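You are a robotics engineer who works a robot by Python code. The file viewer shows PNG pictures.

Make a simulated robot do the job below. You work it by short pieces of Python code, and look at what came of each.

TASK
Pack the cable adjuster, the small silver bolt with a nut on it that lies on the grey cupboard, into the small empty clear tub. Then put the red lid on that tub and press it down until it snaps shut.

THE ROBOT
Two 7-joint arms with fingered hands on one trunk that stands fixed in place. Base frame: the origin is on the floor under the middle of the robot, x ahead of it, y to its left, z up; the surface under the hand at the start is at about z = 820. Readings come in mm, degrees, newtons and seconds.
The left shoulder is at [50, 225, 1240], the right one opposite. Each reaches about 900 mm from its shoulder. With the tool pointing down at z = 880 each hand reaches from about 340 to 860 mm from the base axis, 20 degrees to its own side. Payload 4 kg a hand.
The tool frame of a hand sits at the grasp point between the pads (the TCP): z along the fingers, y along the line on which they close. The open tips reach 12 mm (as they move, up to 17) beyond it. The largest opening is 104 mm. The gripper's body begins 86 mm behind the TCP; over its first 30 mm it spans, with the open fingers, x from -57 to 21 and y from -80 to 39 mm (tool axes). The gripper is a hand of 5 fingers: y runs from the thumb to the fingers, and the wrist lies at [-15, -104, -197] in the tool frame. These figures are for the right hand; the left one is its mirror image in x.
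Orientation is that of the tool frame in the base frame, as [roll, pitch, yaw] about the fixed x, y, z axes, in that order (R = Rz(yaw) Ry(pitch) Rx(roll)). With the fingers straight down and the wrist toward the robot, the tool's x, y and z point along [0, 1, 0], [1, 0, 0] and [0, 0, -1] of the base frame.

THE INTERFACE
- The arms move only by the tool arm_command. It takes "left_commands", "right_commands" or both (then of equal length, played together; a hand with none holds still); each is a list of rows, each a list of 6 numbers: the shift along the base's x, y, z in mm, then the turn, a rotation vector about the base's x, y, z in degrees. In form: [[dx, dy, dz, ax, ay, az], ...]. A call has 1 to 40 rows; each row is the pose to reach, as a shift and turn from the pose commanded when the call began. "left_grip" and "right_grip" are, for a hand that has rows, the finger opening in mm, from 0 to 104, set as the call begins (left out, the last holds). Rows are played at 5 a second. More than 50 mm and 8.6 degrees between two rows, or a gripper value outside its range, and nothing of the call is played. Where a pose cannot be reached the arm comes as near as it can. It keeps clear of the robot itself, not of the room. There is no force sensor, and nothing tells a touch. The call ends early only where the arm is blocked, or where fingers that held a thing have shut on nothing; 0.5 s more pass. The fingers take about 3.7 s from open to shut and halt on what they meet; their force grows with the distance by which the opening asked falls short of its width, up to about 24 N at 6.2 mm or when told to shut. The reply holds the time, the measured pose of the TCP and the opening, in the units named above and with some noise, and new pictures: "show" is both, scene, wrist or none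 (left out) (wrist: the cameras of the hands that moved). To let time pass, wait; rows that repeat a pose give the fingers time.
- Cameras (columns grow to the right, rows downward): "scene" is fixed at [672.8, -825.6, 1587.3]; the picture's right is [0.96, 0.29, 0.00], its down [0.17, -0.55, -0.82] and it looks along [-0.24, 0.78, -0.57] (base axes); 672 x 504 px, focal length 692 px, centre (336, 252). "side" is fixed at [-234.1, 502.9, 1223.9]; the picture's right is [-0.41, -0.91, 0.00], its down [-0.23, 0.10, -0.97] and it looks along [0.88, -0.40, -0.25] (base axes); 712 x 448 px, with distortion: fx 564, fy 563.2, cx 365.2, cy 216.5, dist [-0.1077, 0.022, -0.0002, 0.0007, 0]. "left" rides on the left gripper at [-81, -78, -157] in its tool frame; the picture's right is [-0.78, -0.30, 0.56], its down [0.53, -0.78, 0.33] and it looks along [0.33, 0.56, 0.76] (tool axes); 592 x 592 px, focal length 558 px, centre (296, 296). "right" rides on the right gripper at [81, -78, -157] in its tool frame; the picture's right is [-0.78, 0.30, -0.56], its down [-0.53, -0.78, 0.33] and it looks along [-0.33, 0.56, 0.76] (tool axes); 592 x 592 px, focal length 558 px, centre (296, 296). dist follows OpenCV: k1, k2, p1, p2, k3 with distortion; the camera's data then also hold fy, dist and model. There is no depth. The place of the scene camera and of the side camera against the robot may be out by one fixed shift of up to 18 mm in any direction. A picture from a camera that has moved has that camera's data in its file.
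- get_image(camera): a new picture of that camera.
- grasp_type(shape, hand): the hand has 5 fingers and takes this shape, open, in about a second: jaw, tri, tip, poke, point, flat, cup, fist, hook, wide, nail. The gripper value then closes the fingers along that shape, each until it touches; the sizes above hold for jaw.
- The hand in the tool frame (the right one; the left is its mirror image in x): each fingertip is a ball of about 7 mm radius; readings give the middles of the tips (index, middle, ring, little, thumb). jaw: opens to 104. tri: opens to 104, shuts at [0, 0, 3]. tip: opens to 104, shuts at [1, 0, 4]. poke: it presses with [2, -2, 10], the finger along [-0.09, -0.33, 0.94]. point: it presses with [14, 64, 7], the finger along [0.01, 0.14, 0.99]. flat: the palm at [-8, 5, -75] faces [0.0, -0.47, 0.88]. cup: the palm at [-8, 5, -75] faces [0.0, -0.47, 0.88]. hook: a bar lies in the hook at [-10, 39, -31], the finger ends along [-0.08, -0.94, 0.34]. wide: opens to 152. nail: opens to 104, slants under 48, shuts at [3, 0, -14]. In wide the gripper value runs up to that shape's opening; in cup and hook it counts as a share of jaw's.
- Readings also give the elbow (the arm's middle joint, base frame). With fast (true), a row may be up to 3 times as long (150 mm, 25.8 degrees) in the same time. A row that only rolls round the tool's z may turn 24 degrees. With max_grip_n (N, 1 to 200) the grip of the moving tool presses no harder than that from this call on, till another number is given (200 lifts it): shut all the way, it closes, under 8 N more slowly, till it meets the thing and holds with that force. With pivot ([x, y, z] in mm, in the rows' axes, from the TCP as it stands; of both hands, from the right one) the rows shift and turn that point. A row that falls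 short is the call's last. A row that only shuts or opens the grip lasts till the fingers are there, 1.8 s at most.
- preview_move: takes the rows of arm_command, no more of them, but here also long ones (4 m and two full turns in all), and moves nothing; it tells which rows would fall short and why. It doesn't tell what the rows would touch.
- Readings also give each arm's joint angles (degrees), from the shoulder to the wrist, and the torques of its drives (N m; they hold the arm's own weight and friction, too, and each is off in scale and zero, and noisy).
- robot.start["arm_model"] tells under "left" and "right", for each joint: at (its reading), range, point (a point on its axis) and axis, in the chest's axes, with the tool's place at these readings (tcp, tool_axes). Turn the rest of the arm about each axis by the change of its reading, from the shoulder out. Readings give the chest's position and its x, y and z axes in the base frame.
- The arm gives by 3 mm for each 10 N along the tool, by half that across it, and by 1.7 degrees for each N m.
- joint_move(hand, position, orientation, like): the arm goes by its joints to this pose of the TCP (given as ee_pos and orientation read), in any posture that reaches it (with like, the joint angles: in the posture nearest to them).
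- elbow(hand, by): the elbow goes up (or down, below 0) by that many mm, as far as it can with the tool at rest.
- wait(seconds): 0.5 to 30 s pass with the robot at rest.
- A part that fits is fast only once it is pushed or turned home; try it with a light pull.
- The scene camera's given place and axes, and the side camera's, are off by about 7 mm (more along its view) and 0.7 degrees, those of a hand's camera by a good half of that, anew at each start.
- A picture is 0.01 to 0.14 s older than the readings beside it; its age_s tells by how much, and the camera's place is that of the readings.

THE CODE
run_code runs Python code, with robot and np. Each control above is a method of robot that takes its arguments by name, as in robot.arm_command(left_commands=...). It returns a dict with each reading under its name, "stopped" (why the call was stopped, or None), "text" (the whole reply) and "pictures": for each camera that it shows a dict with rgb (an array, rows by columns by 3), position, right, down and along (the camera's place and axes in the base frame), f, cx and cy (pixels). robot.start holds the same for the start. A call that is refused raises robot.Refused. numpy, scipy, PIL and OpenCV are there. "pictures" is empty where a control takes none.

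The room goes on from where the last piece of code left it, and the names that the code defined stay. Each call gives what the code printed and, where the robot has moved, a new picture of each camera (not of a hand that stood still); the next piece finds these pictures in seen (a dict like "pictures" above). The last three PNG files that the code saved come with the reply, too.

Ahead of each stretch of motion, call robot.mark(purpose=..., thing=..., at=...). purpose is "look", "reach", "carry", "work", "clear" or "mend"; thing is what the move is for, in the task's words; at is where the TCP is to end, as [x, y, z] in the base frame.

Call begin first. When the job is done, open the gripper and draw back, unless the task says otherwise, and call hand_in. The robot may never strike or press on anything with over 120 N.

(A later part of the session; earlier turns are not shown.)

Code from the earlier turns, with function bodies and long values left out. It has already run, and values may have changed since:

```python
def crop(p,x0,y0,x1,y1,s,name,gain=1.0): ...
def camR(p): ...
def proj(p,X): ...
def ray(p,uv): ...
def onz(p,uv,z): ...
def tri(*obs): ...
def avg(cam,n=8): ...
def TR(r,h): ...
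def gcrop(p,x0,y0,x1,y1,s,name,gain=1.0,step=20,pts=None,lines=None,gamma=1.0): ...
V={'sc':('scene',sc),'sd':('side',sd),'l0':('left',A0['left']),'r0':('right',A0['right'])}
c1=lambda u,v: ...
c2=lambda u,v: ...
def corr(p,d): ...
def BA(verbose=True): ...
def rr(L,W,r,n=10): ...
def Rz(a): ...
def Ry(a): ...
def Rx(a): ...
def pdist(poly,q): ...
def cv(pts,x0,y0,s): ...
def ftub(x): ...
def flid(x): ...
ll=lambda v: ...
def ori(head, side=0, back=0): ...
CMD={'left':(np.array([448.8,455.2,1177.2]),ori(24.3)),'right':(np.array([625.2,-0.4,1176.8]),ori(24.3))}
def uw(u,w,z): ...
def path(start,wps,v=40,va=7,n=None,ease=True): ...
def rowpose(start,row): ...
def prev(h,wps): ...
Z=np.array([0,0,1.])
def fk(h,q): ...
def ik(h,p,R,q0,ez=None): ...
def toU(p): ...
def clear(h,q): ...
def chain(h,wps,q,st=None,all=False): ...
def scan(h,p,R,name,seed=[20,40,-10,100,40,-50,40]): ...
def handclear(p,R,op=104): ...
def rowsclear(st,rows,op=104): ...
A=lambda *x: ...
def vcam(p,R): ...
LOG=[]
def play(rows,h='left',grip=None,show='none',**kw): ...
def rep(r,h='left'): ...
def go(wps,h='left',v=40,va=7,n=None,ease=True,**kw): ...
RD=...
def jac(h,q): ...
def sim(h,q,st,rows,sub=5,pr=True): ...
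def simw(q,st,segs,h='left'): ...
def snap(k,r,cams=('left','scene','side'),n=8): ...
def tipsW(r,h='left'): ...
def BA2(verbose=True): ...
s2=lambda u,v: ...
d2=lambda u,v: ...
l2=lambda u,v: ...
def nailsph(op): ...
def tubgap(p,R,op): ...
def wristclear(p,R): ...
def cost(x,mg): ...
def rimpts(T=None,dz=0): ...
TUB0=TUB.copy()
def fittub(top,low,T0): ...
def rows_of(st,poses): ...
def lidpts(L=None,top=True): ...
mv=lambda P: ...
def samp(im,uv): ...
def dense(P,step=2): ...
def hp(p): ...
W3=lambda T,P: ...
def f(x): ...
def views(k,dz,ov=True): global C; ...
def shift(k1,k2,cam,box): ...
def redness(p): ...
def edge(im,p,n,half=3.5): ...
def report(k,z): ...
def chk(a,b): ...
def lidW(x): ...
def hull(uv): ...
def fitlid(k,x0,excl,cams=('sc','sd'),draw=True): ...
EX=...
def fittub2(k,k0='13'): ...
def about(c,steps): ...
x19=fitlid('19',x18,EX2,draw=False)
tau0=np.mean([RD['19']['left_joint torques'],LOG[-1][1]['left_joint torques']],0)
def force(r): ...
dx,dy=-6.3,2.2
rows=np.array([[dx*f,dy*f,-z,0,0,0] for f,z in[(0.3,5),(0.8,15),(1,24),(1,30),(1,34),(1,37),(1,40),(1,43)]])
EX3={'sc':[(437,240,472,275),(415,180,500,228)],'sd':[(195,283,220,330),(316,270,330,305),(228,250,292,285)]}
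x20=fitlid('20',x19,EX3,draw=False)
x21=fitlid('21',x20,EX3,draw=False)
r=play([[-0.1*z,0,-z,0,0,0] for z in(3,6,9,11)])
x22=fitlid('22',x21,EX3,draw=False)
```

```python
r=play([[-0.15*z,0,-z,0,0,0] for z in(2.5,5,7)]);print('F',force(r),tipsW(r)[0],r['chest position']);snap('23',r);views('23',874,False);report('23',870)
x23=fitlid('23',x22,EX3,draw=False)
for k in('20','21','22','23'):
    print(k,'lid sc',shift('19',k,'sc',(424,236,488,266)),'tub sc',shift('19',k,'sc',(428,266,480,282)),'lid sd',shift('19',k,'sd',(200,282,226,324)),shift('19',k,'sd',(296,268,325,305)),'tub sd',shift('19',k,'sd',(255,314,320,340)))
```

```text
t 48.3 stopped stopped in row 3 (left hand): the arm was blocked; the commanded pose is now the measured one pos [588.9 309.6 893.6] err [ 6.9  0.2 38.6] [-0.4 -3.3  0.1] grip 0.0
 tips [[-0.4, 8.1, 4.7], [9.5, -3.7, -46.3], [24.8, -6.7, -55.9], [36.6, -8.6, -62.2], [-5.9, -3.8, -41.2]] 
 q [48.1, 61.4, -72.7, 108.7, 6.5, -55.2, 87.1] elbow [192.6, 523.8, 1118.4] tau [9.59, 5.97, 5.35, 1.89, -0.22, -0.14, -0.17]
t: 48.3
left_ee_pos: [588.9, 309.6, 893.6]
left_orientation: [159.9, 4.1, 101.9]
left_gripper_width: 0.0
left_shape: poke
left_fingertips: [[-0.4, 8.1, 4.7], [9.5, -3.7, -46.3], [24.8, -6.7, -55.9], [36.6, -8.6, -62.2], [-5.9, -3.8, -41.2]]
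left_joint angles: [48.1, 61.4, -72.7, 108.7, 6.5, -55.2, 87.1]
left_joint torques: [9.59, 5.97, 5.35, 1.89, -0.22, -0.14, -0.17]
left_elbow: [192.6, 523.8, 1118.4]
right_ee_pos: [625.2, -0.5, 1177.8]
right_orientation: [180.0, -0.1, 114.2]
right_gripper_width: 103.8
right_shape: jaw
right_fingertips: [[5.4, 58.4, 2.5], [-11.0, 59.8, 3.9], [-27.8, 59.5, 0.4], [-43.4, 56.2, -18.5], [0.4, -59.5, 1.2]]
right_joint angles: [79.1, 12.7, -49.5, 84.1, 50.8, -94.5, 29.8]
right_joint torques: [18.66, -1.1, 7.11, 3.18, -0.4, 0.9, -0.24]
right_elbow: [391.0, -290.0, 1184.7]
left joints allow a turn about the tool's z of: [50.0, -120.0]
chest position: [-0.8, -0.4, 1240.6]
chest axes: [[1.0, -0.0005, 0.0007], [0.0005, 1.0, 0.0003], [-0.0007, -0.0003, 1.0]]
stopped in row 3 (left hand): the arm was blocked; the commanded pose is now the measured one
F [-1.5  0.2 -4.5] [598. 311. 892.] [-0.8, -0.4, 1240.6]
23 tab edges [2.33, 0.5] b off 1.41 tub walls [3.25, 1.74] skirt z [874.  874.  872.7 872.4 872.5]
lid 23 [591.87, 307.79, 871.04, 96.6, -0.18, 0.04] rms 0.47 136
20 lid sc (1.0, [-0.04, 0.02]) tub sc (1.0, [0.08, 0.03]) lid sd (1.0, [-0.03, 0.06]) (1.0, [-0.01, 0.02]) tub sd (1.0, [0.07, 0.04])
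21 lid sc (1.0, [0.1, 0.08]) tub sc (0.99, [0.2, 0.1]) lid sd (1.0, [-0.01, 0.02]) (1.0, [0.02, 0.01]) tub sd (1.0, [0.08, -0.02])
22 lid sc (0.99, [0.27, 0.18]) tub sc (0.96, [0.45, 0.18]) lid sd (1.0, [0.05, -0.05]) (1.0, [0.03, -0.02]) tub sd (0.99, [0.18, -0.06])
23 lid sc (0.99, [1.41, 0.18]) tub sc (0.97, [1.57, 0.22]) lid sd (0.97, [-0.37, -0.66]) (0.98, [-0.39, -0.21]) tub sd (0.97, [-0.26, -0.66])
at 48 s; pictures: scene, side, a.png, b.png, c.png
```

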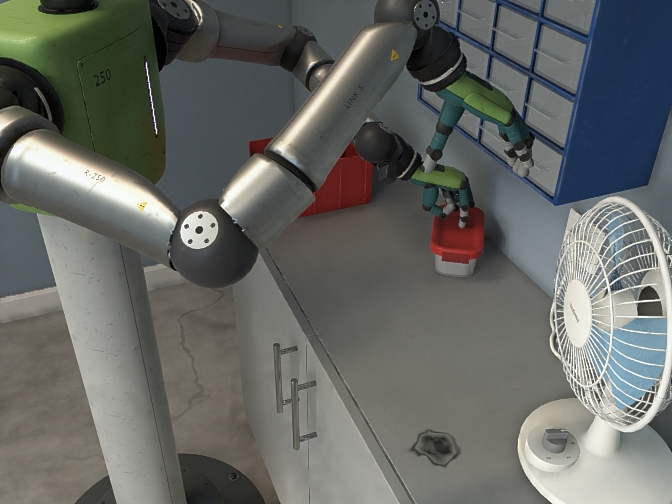

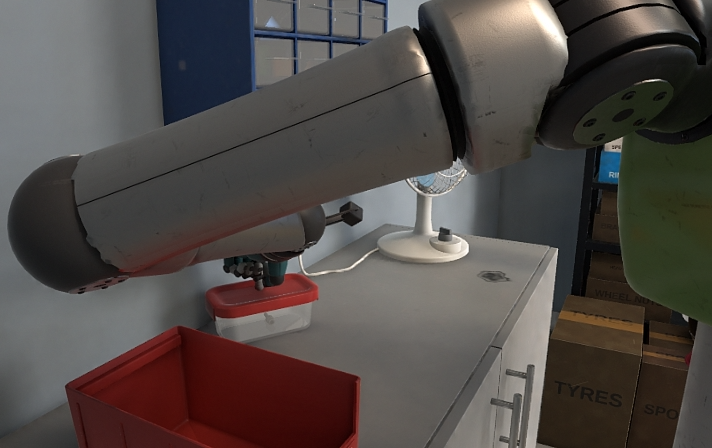

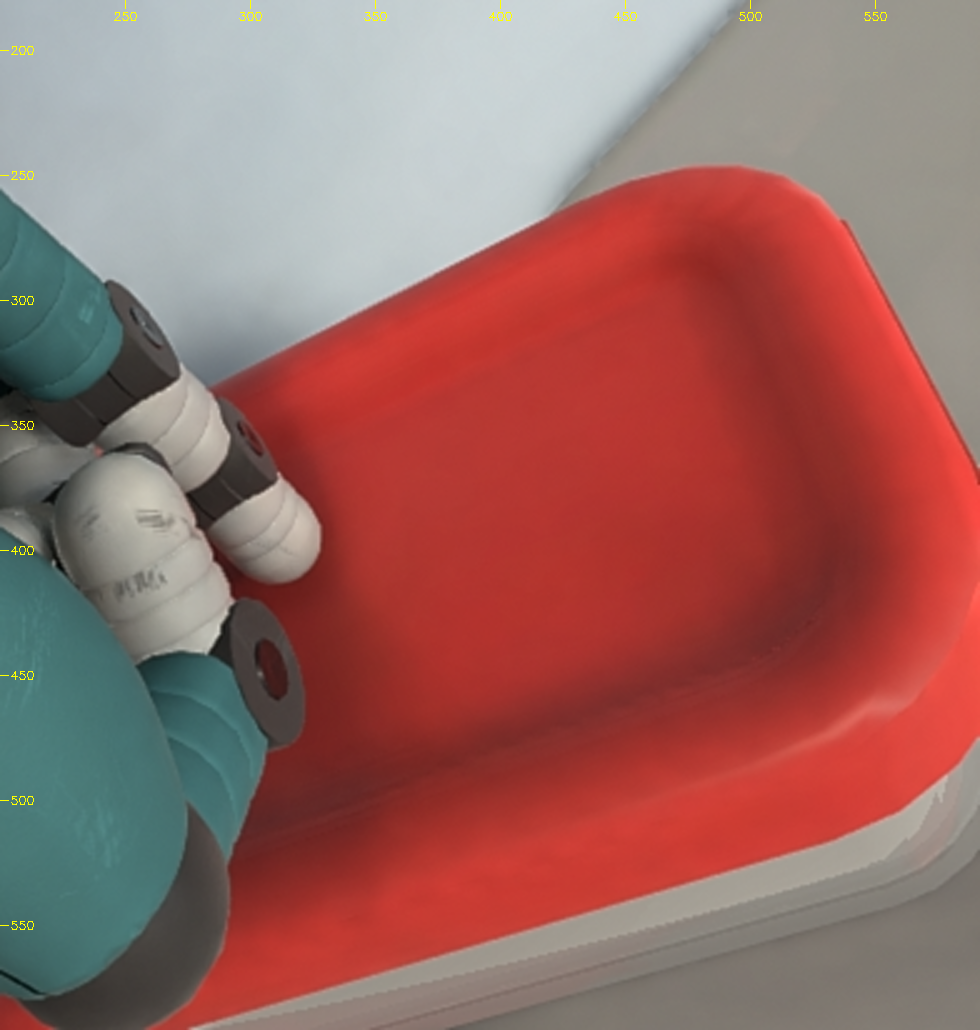

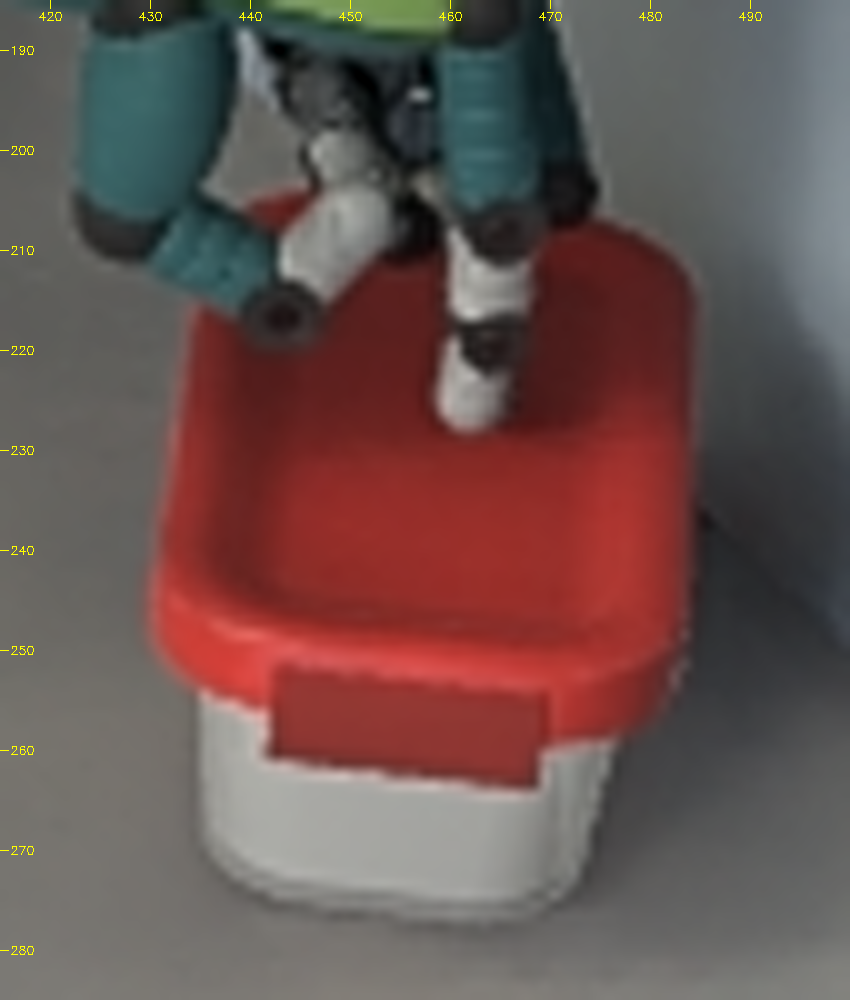

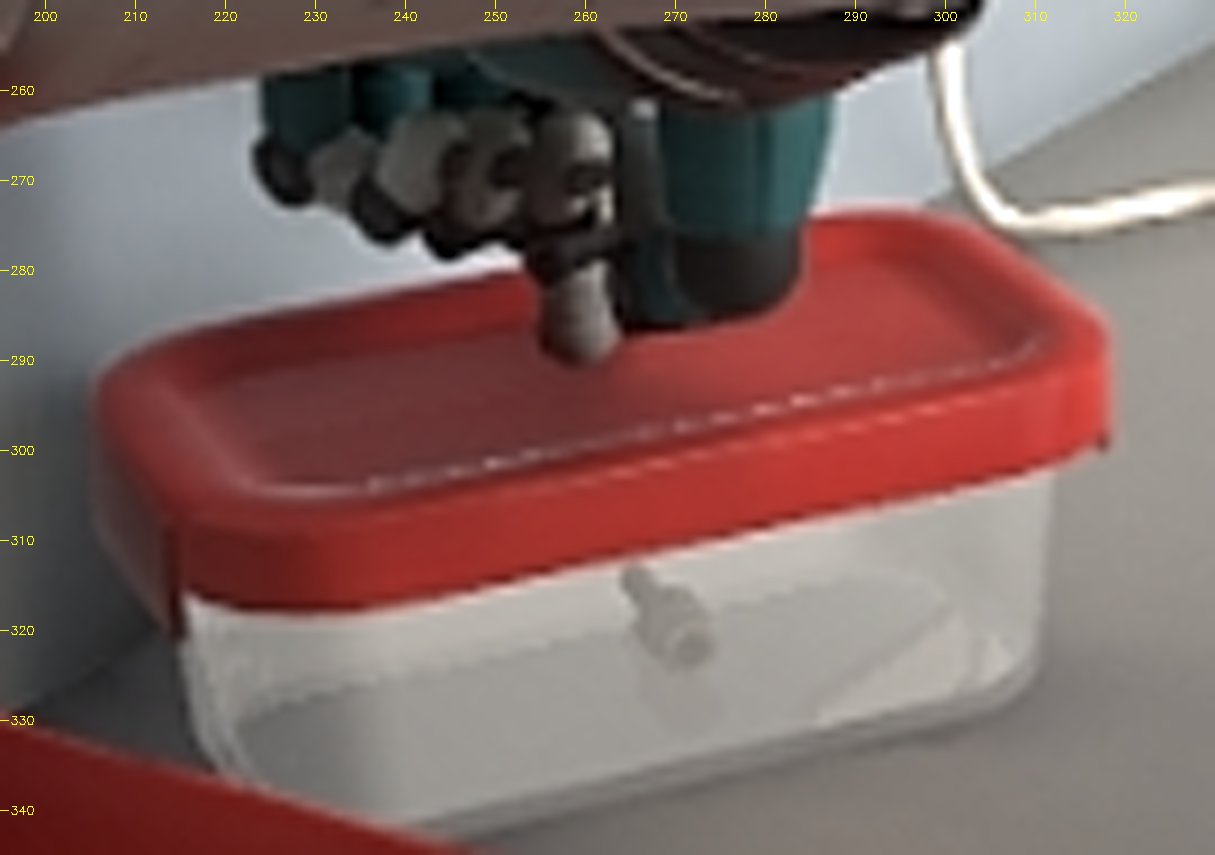

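```python
CMD['left']=TR(r,'left')
Tn=A(591.8,307.4,0);an=Rz(96.7)@[1,0,0];bn=Rz(6.7)@[1,0,0]
Pg2=Tn-24*an+878*Z;Rg2=ori(6.7,12,0.5)
P0,Rc=CMD['left']
w1=[(P0+12*Z-1*bn,ori(11,-1,18)),(Tn-28*an-14*bn+914*Z,ori(7,11,5))]
q=simw(r['left_joint angles'],CMD['left'],[('up',w1),('down',[(Pg2+22*Z,ori(6.7,12,2)),(Pg2,Rg2)])]);print(handclear(*w1[-1],160))
robot.mark(purpose='reach',thing='red lid',at=np.round(Pg2).tolist())
r=go(w1)
r=robot.grasp_type(shape='wide',hand='left');rep(r)
snap('24',r);views('24',874,False);x24=fitlid('24',x23,EX,draw=False)
```

```text
up [ 61.  53. -76. 107.  28. -74.  63.] [ 250.  493. 1133.] {'cab': (36, 'flange'), 'hand': (41, 'fore')}
    down [ 60.  49. -77.  99.  31. -72.  60.] [ 263.  478. 1122.] {'cab': (26, 'wrist'), 'hand': (32, 'fore')}
{'cab': (42, 'wrist'), 'hand': (41, 'wrist'), 'bin': (199, 'thumb'), 'wall': (18, 'fing'), 'top': (77, 'thumb')}
t 50.0 stopped None pos [582.5 280.1 911.4] err [ 1.3  2.1 -2.6] [0.2 0.4 0.3] grip 0.0
 tips [[-2.3, -0.7, 3.2], [9.5, -3.7, -46.3], [24.8, -6.7, -55.9], [36.6, -8.6, -62.2], [-5.9, -3.8, -41.2]] 
 q [61.3, 52.7, -77.2, 106.5, 28.4, -74.4, 63.5] elbow [252.8, 488.9, 1135.4] tau [14.09, 3.92, 7.42, 2.86, -0.95, 0.01, 0.05]
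t 50.9 stopped None pos [582.4 279.9 911.1] err [ 1.2  1.9 -2.9] [0.2 0.4 0.2] grip 146.9
 tips [[-5.5, 82.0, -13.5], [11.0, 77.2, -9.4], [26.9, 74.5, -11.8], [46.2, 71.2, -30.1], [1.0, -81.0, -12.2]] 
 q [61.3, 52.7, -77.2, 106.5, 28.3, -74.3, 63.6] elbow [252.0, 489.6, 1134.3] tau [14.46, 4.35, 8.01, 3.07, -1.1, 0.14, -0.03]
lid 24 [584.71, 306.73, 871.37, 96.87, -0.19, 0.09] rms 0.38 116
at 51 s; pictures: scene, left, side, a.png, b.png, c.png
```

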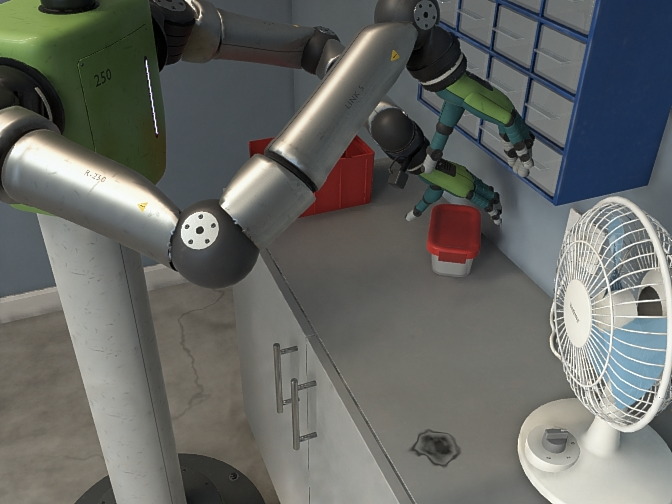

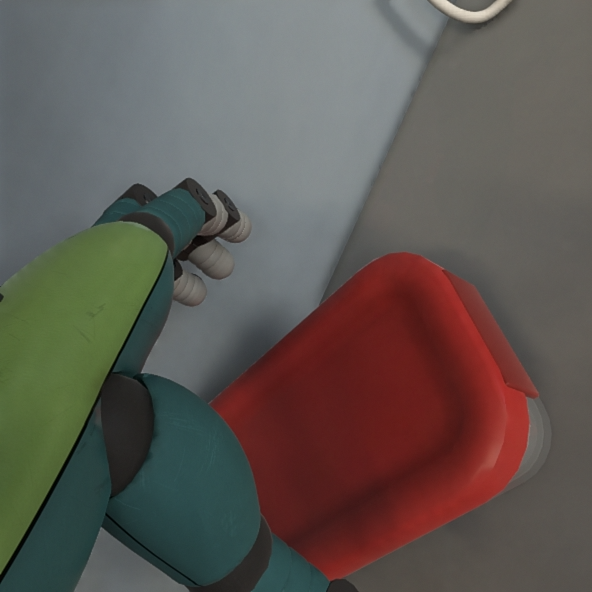

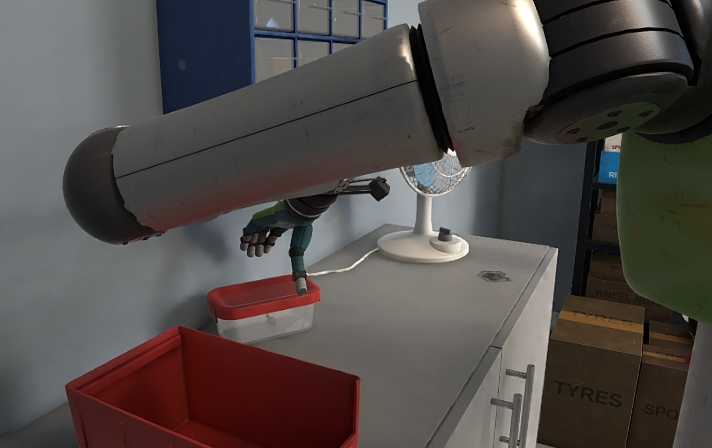

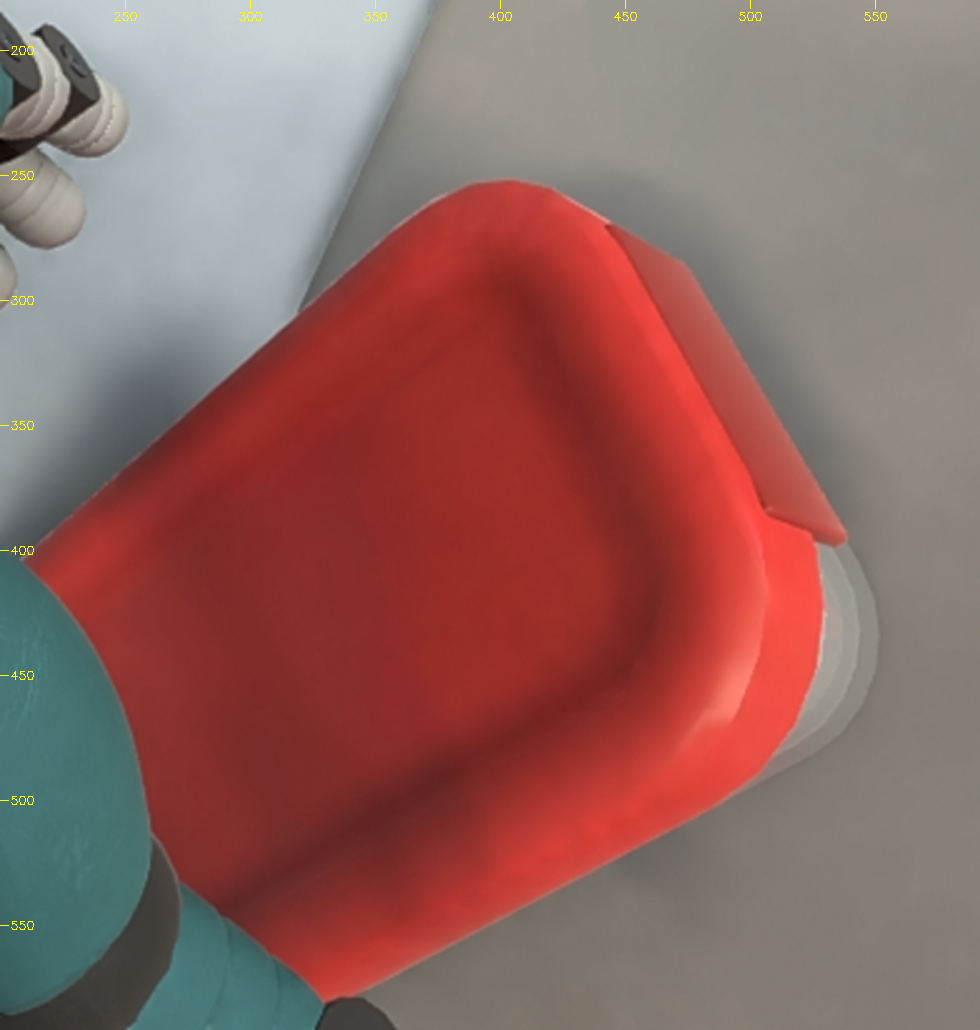

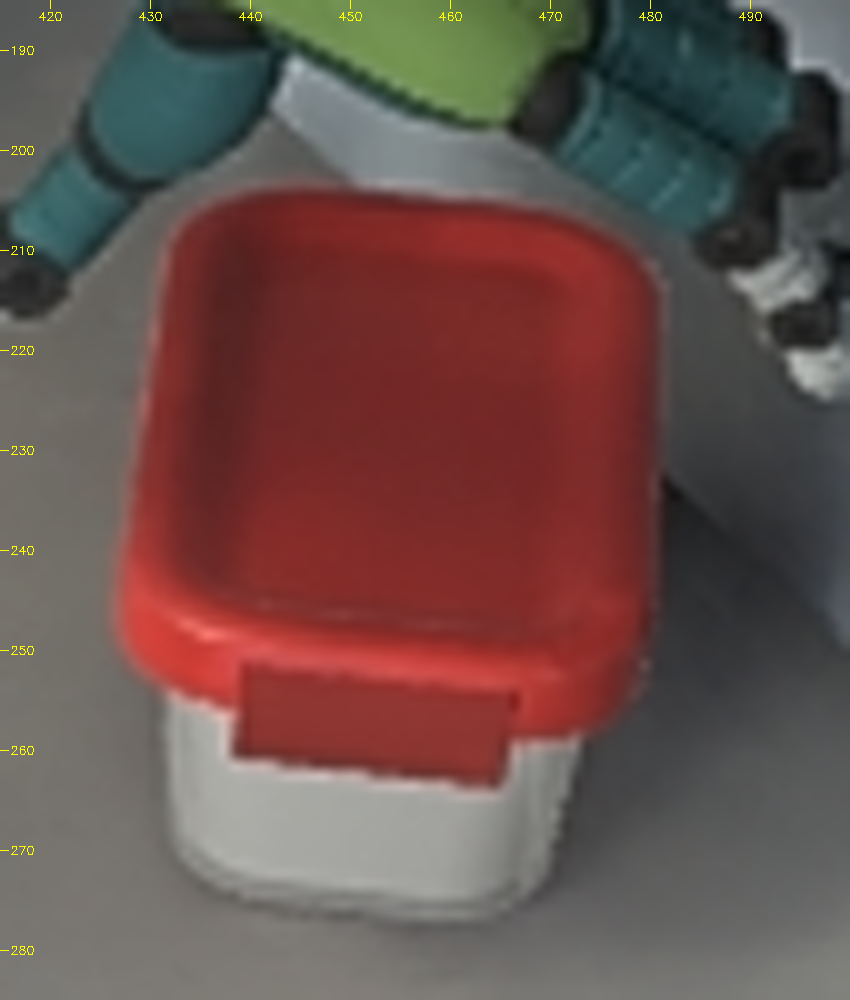

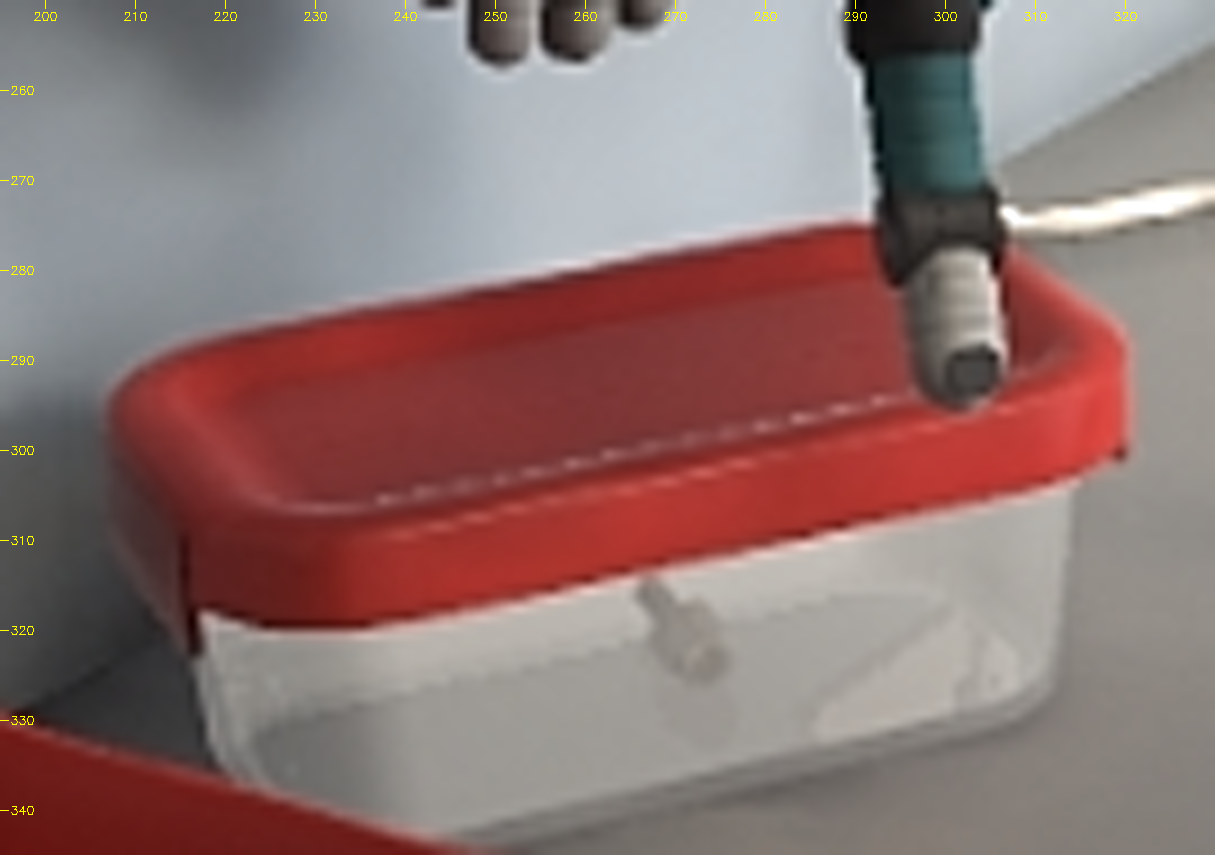

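```python
t,R=TR(r,'left');CMD['left']=(t,R)
Tn=A(584.9,306.4,0);Pg2=Tn-20*an+877*Z
robot.mark(purpose='reach',thing='red lid',at=np.round(Pg2).tolist())
r=go([(Pg2+18*Z-1*bn,ori(6.7,12,2)),(Pg2,Rg2)],n=5,grip=118)
r=play([[0,0,0,0,0,0]],grip=80,max_grip_n=12);snap('25',r)
robot.mark(purpose='work',thing='red lid',at=np.round(Pg2+12*Z).tolist())
r=play([[0,0,z,0,0,0] for z in(3,7,11,13)]);snap('26',r);views('26',874,False)
print('lid sc',shift('25','26','sc',(436,244,472,264)),'tub sc',shift('25','26','sc',(426,264,478,282)),'lid sd',shift('25','26','sd',(200,276,226,324)),'bolt sd',shift('25','26','sd',(260,312,282,330)))
gcrop(V['sd25'][1],195,250,330,345,9,'a.png',1.3,step=10);
```

```text
t 52.4 stopped None pos [585.7 284.7 876. ] err [-1.5 -1.8 -1. ] [0.1 0.  0.1] grip 118.8
 tips [[-6.0, 62.2, 0.0], [10.6, 64.5, 0.1], [26.3, 65.9, -3.2], [42.1, 63.8, -24.0], [0.3, -62.6, -1.4]] 
 q [59.7, 50.3, -77.8, 100.5, 30.2, -72.4, 61.1] elbow [258.6, 482.1, 1122.1] tau [14.1, 4.52, 7.12, 2.89, -1.0, 0.23, 0.04]
t 53.6 stopped None pos [586.2 285.5 877.5] err [-1.  -1.   0.5] [ 0.1 -0.1  0.2] grip 96.0
 tips [[-5.8, 58.3, 1.5], [11.3, 54.1, 4.5], [27.6, 53.5, 0.3], [43.0, 52.0, -16.3], [0.6, -56.5, 1.9]] 
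 q [59.7, 50.4, -77.7, 100.6, 30.2, -72.4, 61.1] elbow [258.3, 482.9, 1121.3] tau [13.39, 4.18, 7.03, 3.0, -0.77, -0.04, 0.0]
t 54.9 stopped None pos [585.7 284.1 889.5] err [-1.5 -2.4 -0.5] [0.1 0.  0.1] grip 95.6
 tips [[-6.2, 58.0, 3.4], [11.1, 53.2, 3.9], [27.6, 53.5, 0.3], [43.0, 52.0, -16.3], [0.6, -56.5, 1.9]] 
 q [60.6, 50.9, -77.0, 101.7, 31.4, -73.7, 60.4] elbow [259.0, 481.0, 1126.5] tau [15.1, 4.02, 8.4, 2.75, -0.97, 0.22, -0.05]
lid sc (0.97, [-0.28, -5.34]) tub sc (0.97, [0.14, -4.64]) lid sd (0.96, [-1.29, -9.0]) bolt sd fail
at 55 s; pictures: scene, left, side, b.png, c.png, a.png
```

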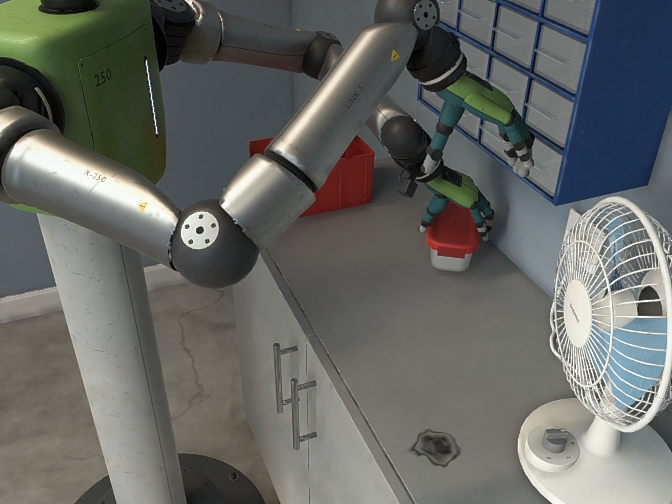

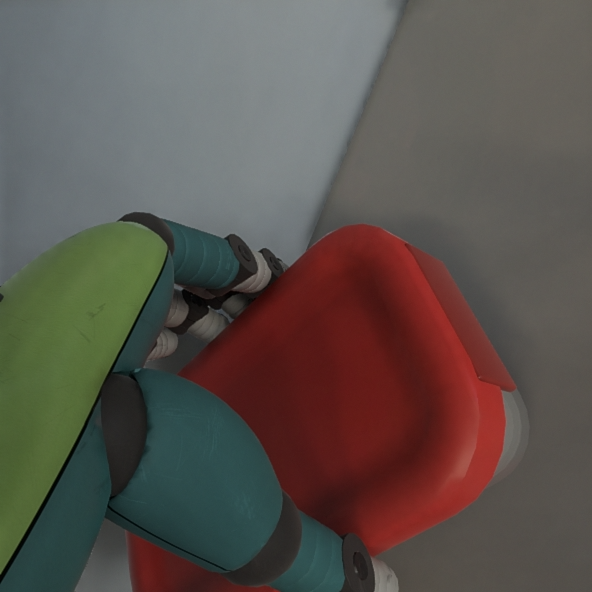

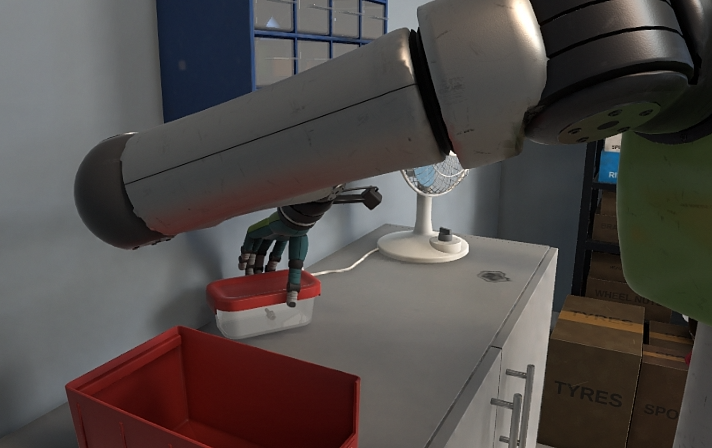

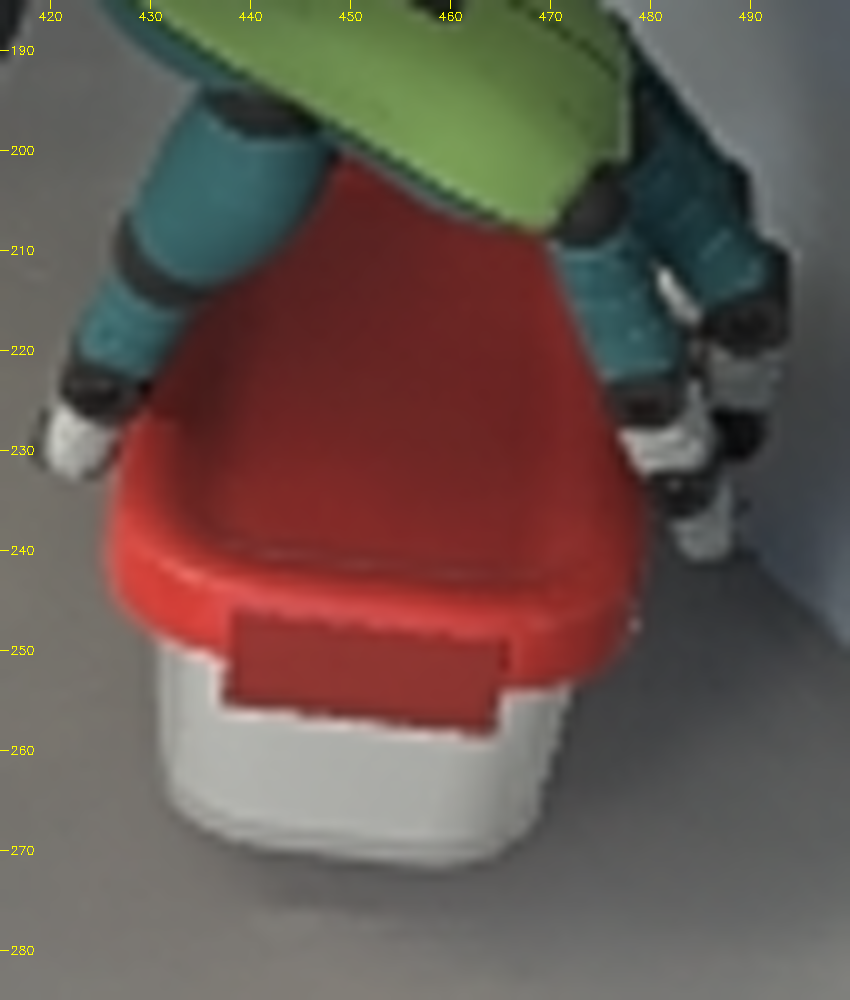

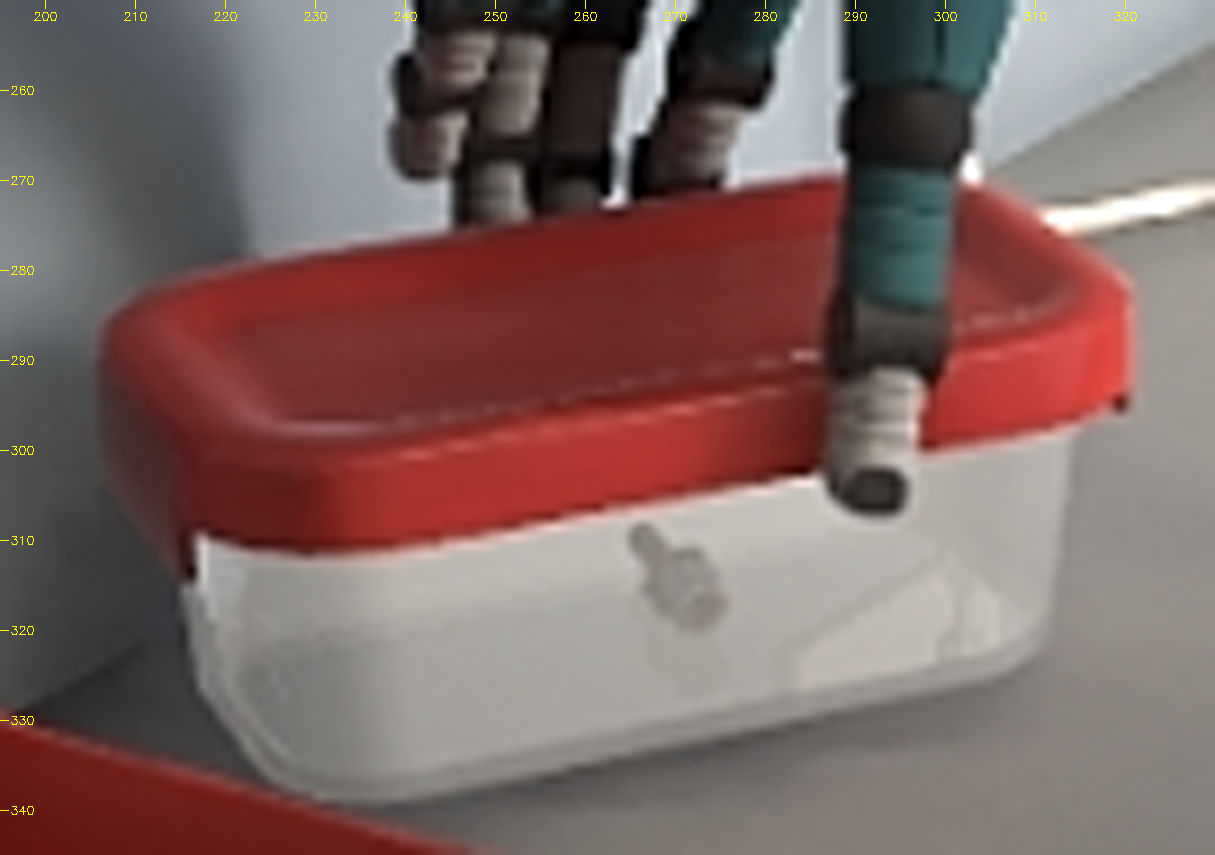

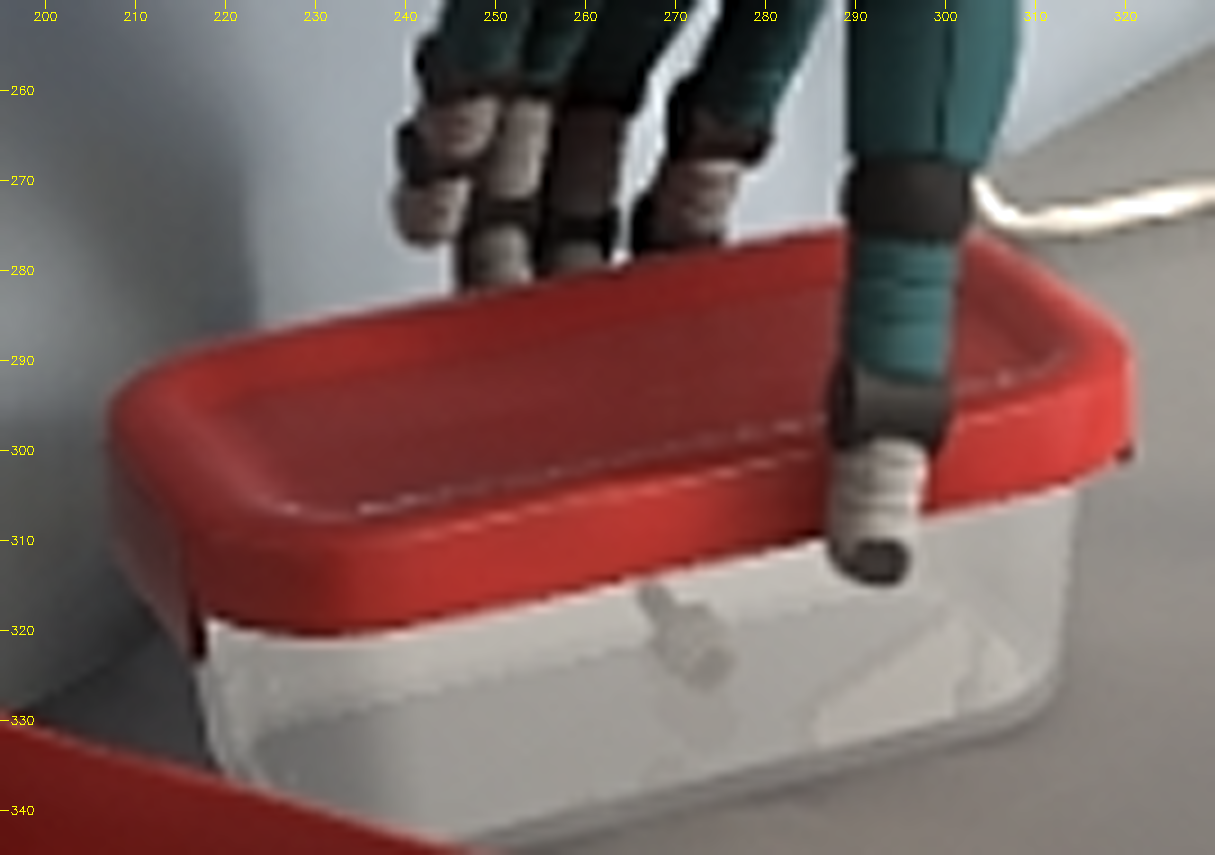

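```python
robot.mark(purpose='carry',thing='small clear tub',at=np.round(Pg2).tolist())
r=play([[0,0,-z,0,0,0] for z in(3,7,11,13.5)])
st=CMD['left'];P0=st[0]
wo=[(P0+10*Z,ori(6.7,12,1.5)),(P0+25*Z-1*bn,ori(6.7,12,5)),(P0+40*Z-16*bn,ori(6.7,12,8)),(P0+52*Z-46*bn-4*an,ori(6.7,11,8)),(P0+64*Z-82*bn-10*an,ori(6.7,10,7)),(P0+75*Z-116*bn-16*an,ori(6.7,9,6)),(P0+83*Z-140*bn-20*an,ori(6.7,8,5)),(P0+86*Z-150*bn-22*an,ori(6.7,8,5))]
rowsO=rows_of(st,wo);rc=rowsclear(st,rowsO,118);print(rc);sim('left',r['left_joint angles'],st,rowsO)
robot.mark(purpose='clear',thing='red lid',at=np.round(wo[-1][0]).tolist())
r=play([[0,0,0,0,0,0]],grip=118)
if rc['cab'][0]>18 and r['left_gripper_width']>110:
    r=play(rowsO)
snap('27',r);views('27',874,False)
x27=fitlid('27',x24,{'sc':[(434,240,470,275)],'sd':[(195,283,222,330),(316,270,330,305)]},draw=False)
print('moved',np.linalg.norm(x27[:2]-TUB0[:2]))
V['sc0']=V['sc'];V['sd0']=V['sd']
print('bin',shift('0','27','sd',(60,320,185,440)),'fan',shift('0','27','sc',(510,300,670,500)))
```

```text
t 55.8 stopped None pos [586.2 285.2 877.6] err [-1.  -1.3  1.1] [ 0.1 -0.1  0.2] grip 95.6
 tips [[-6.2, 58.0, 3.4], [11.1, 53.2, 3.9], [27.6, 53.5, 0.3], [43.0, 52.0, -16.3], [1.6, -58.0, 1.7]] 
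 q [59.4, 50.4, -77.2, 100.6, 30.2, -72.5, 60.8] elbow [256.7, 481.4, 1123.6] tau [14.02, 3.24, 7.49, 2.89, -0.79, 0.19, 0.0]
{'cab': (34, 'wrist'), 'hand': (44, 'wrist'), 'bin': (147, 'thumb'), 'wall': (24, 'fing'), 'top': (55, 'thumb')}
[587.2 286.5 886.5] [ 60.  51. -77. 102.  30. -73.  61.] [ 255.  485. 1125.] {'cab': (34, 'wrist'), 'hand': (42, 'fore')}
[586.2 286.4 901.5] [ 60.  53. -77. 105.  27. -73.  62.] [ 249.  492. 1129.] {'cab': (39, 'wrist'), 'hand': (43, 'fore')}
[571.3 284.7 916.5] [ 59.  55. -76. 111.  24. -74.  65.] [ 237.  502. 1134.] {'cab': (44, 'flange'), 'hand': (53, 'fore')}
[542.  277.2 928.5] [ 59.  58. -76. 117.  24. -77.  67.] [ 225.  512. 1139.] {'cab': (55, 'flange'), 'hand': (64, 'flange')}
[507.  267.  940.5] [ 58.  60. -76. 125.  25. -81.  70.] [ 215.  520. 1144.] {}
[473.9 257.1 951.5] [ 58.  62. -75. 131.  27. -85.  73.] [ 206.  525. 1148.] {}
[450.5 250.3 959.5] [ 58.  63. -75. 135.  28. -87.  75.] [ 201.  529. 1151.] {}
[440.8 247.2 962.5] [ 58.  63. -75. 137.  28. -89.  75.] [ 200.  529. 1152.] {}
t 57.6 stopped None pos [586.7 284.9 876.9] err [-0.5 -1.6  0.4] [ 0.1 -0.1 -0. ] grip 117.6
 tips [[-6.3, 65.5, -1.4], [10.8, 66.2, -0.5], [28.5, 66.5, -4.0], [42.8, 62.0, -21.3], [-0.1, -66.4, -1.9]] 
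 q [59.4, 50.4, -77.3, 100.6, 30.2, -72.5, 60.8] elbow [256.7, 481.4, 1123.6] tau [14.44, 4.61, 7.09, 2.84, -0.85, 0.17, 0.07]
t 59.6 stopped None pos [438.8 246.1 962.9] err [-2.  -1.1  0.4] [-0.1 -0.1 -0.3] grip 118.8
 tips [[-6.3, 65.5, -1.4], [10.8, 66.2, -0.5], [28.4, 67.1, -3.6], [43.5, 61.9, -23.8], [0.0, -65.9, -2.0]] 
 q [58.1, 63.7, -75.3, 137.6, 27.8, -88.4, 75.9] elbow [200.4, 532.0, 1152.5] tau [10.01, 4.6, 6.72, 2.28, -0.89, 0.05, -0.04]
lid 27 [583.61, 308.08, 870.99, 96.24, 0.01, -0.02] rms 0.38 234
moved 37.53353586021226
bin (0.99, [0.18, -0.17]) fan (1.0, [0.0, 0.0])
at 60 s; pictures: scene, left, side, a.png, b.png, c.png
```

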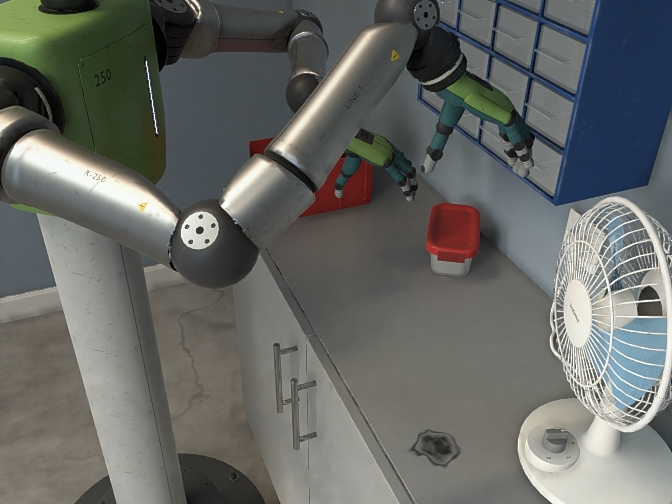

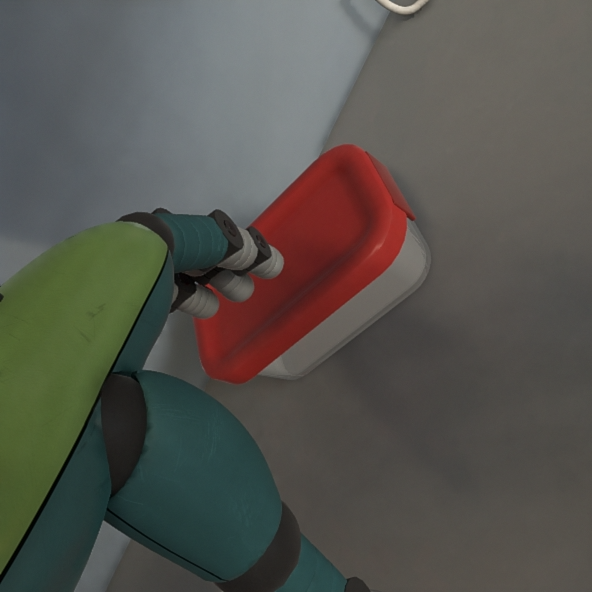

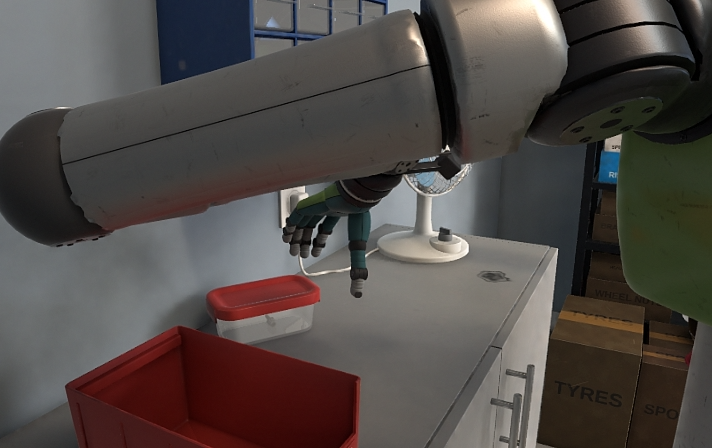

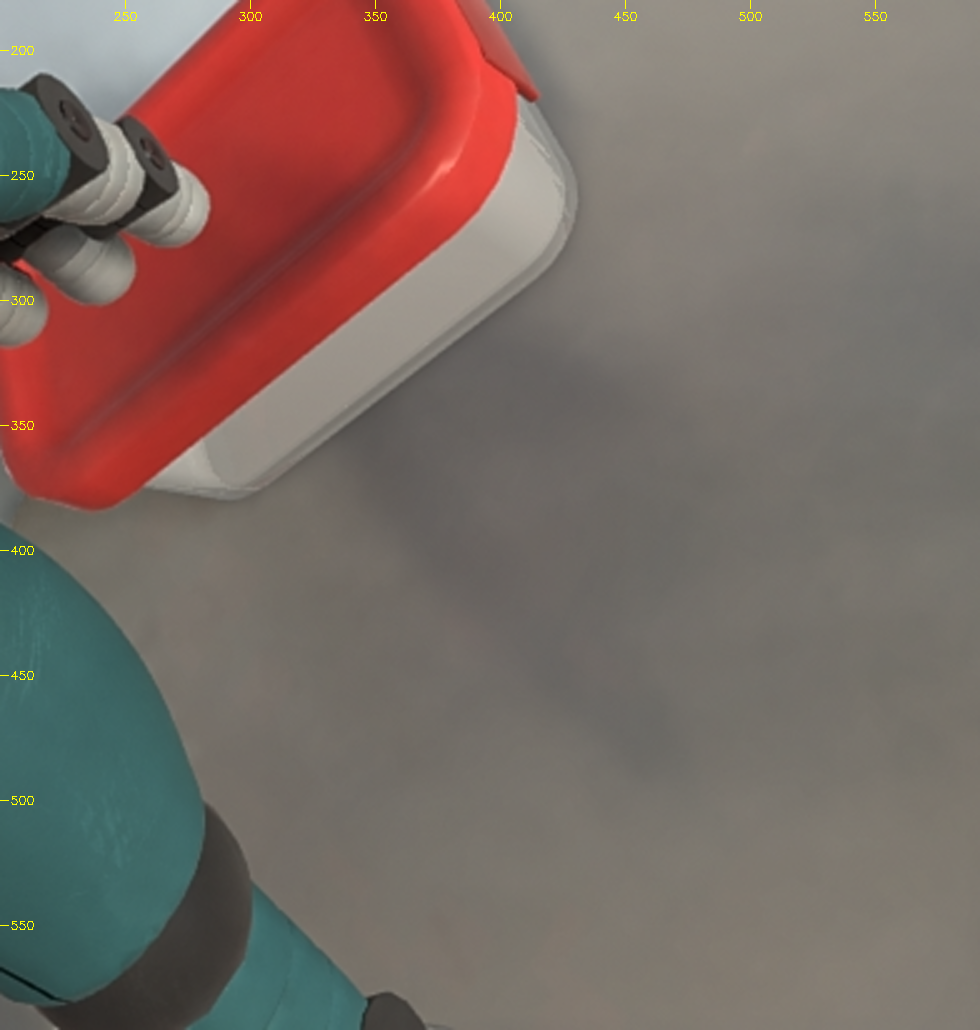

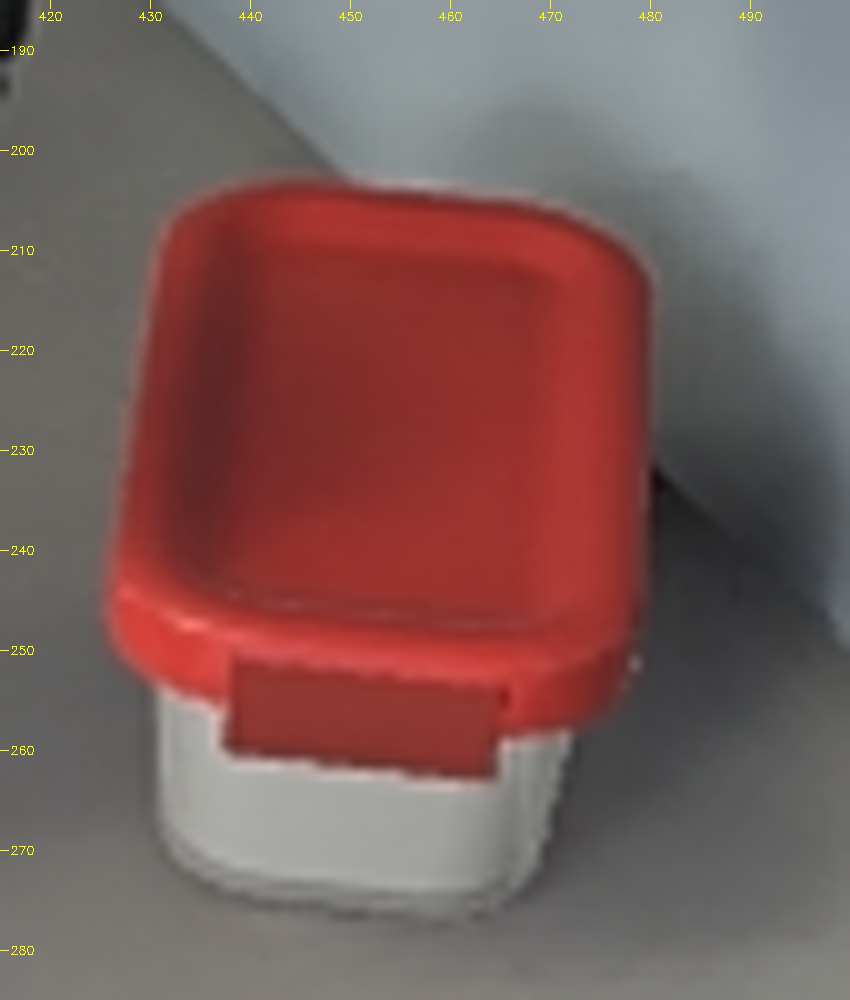

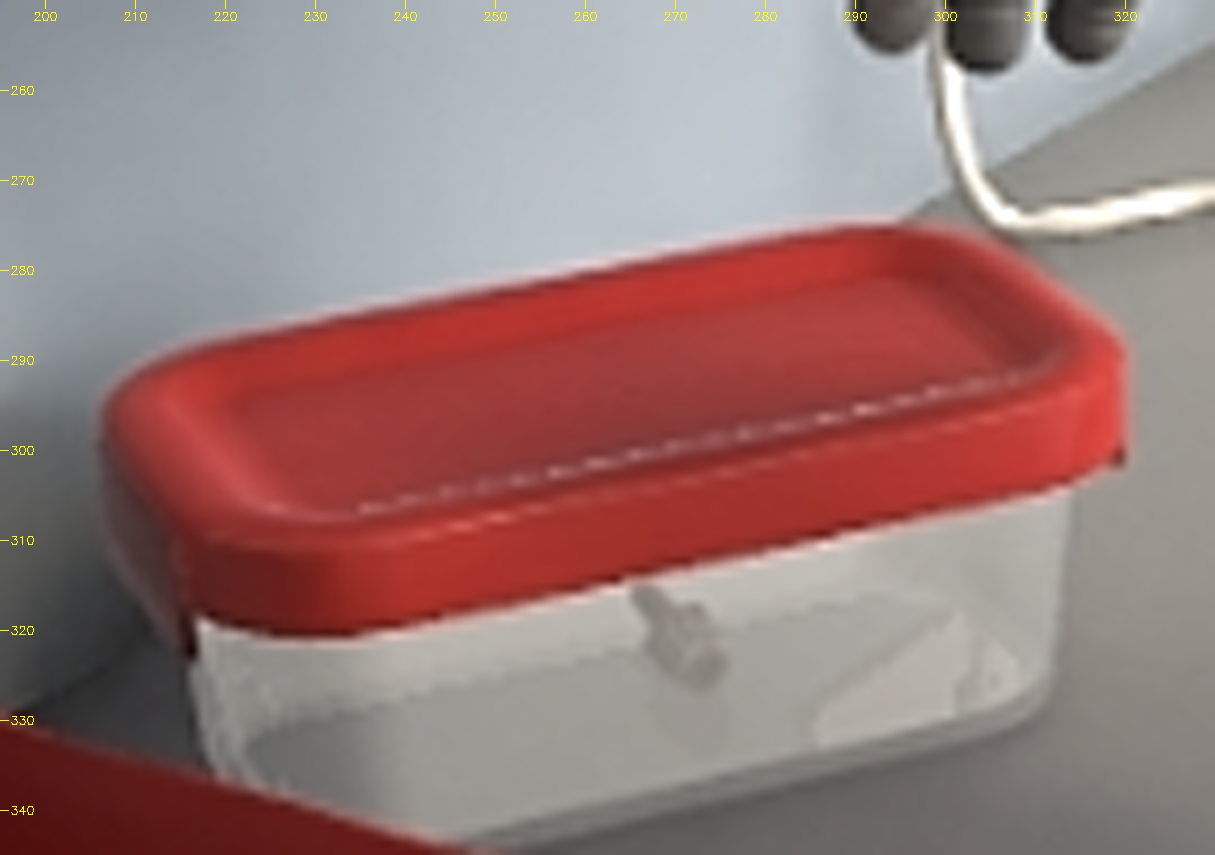

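Request:
hand_in()

```text
Handed in.
```

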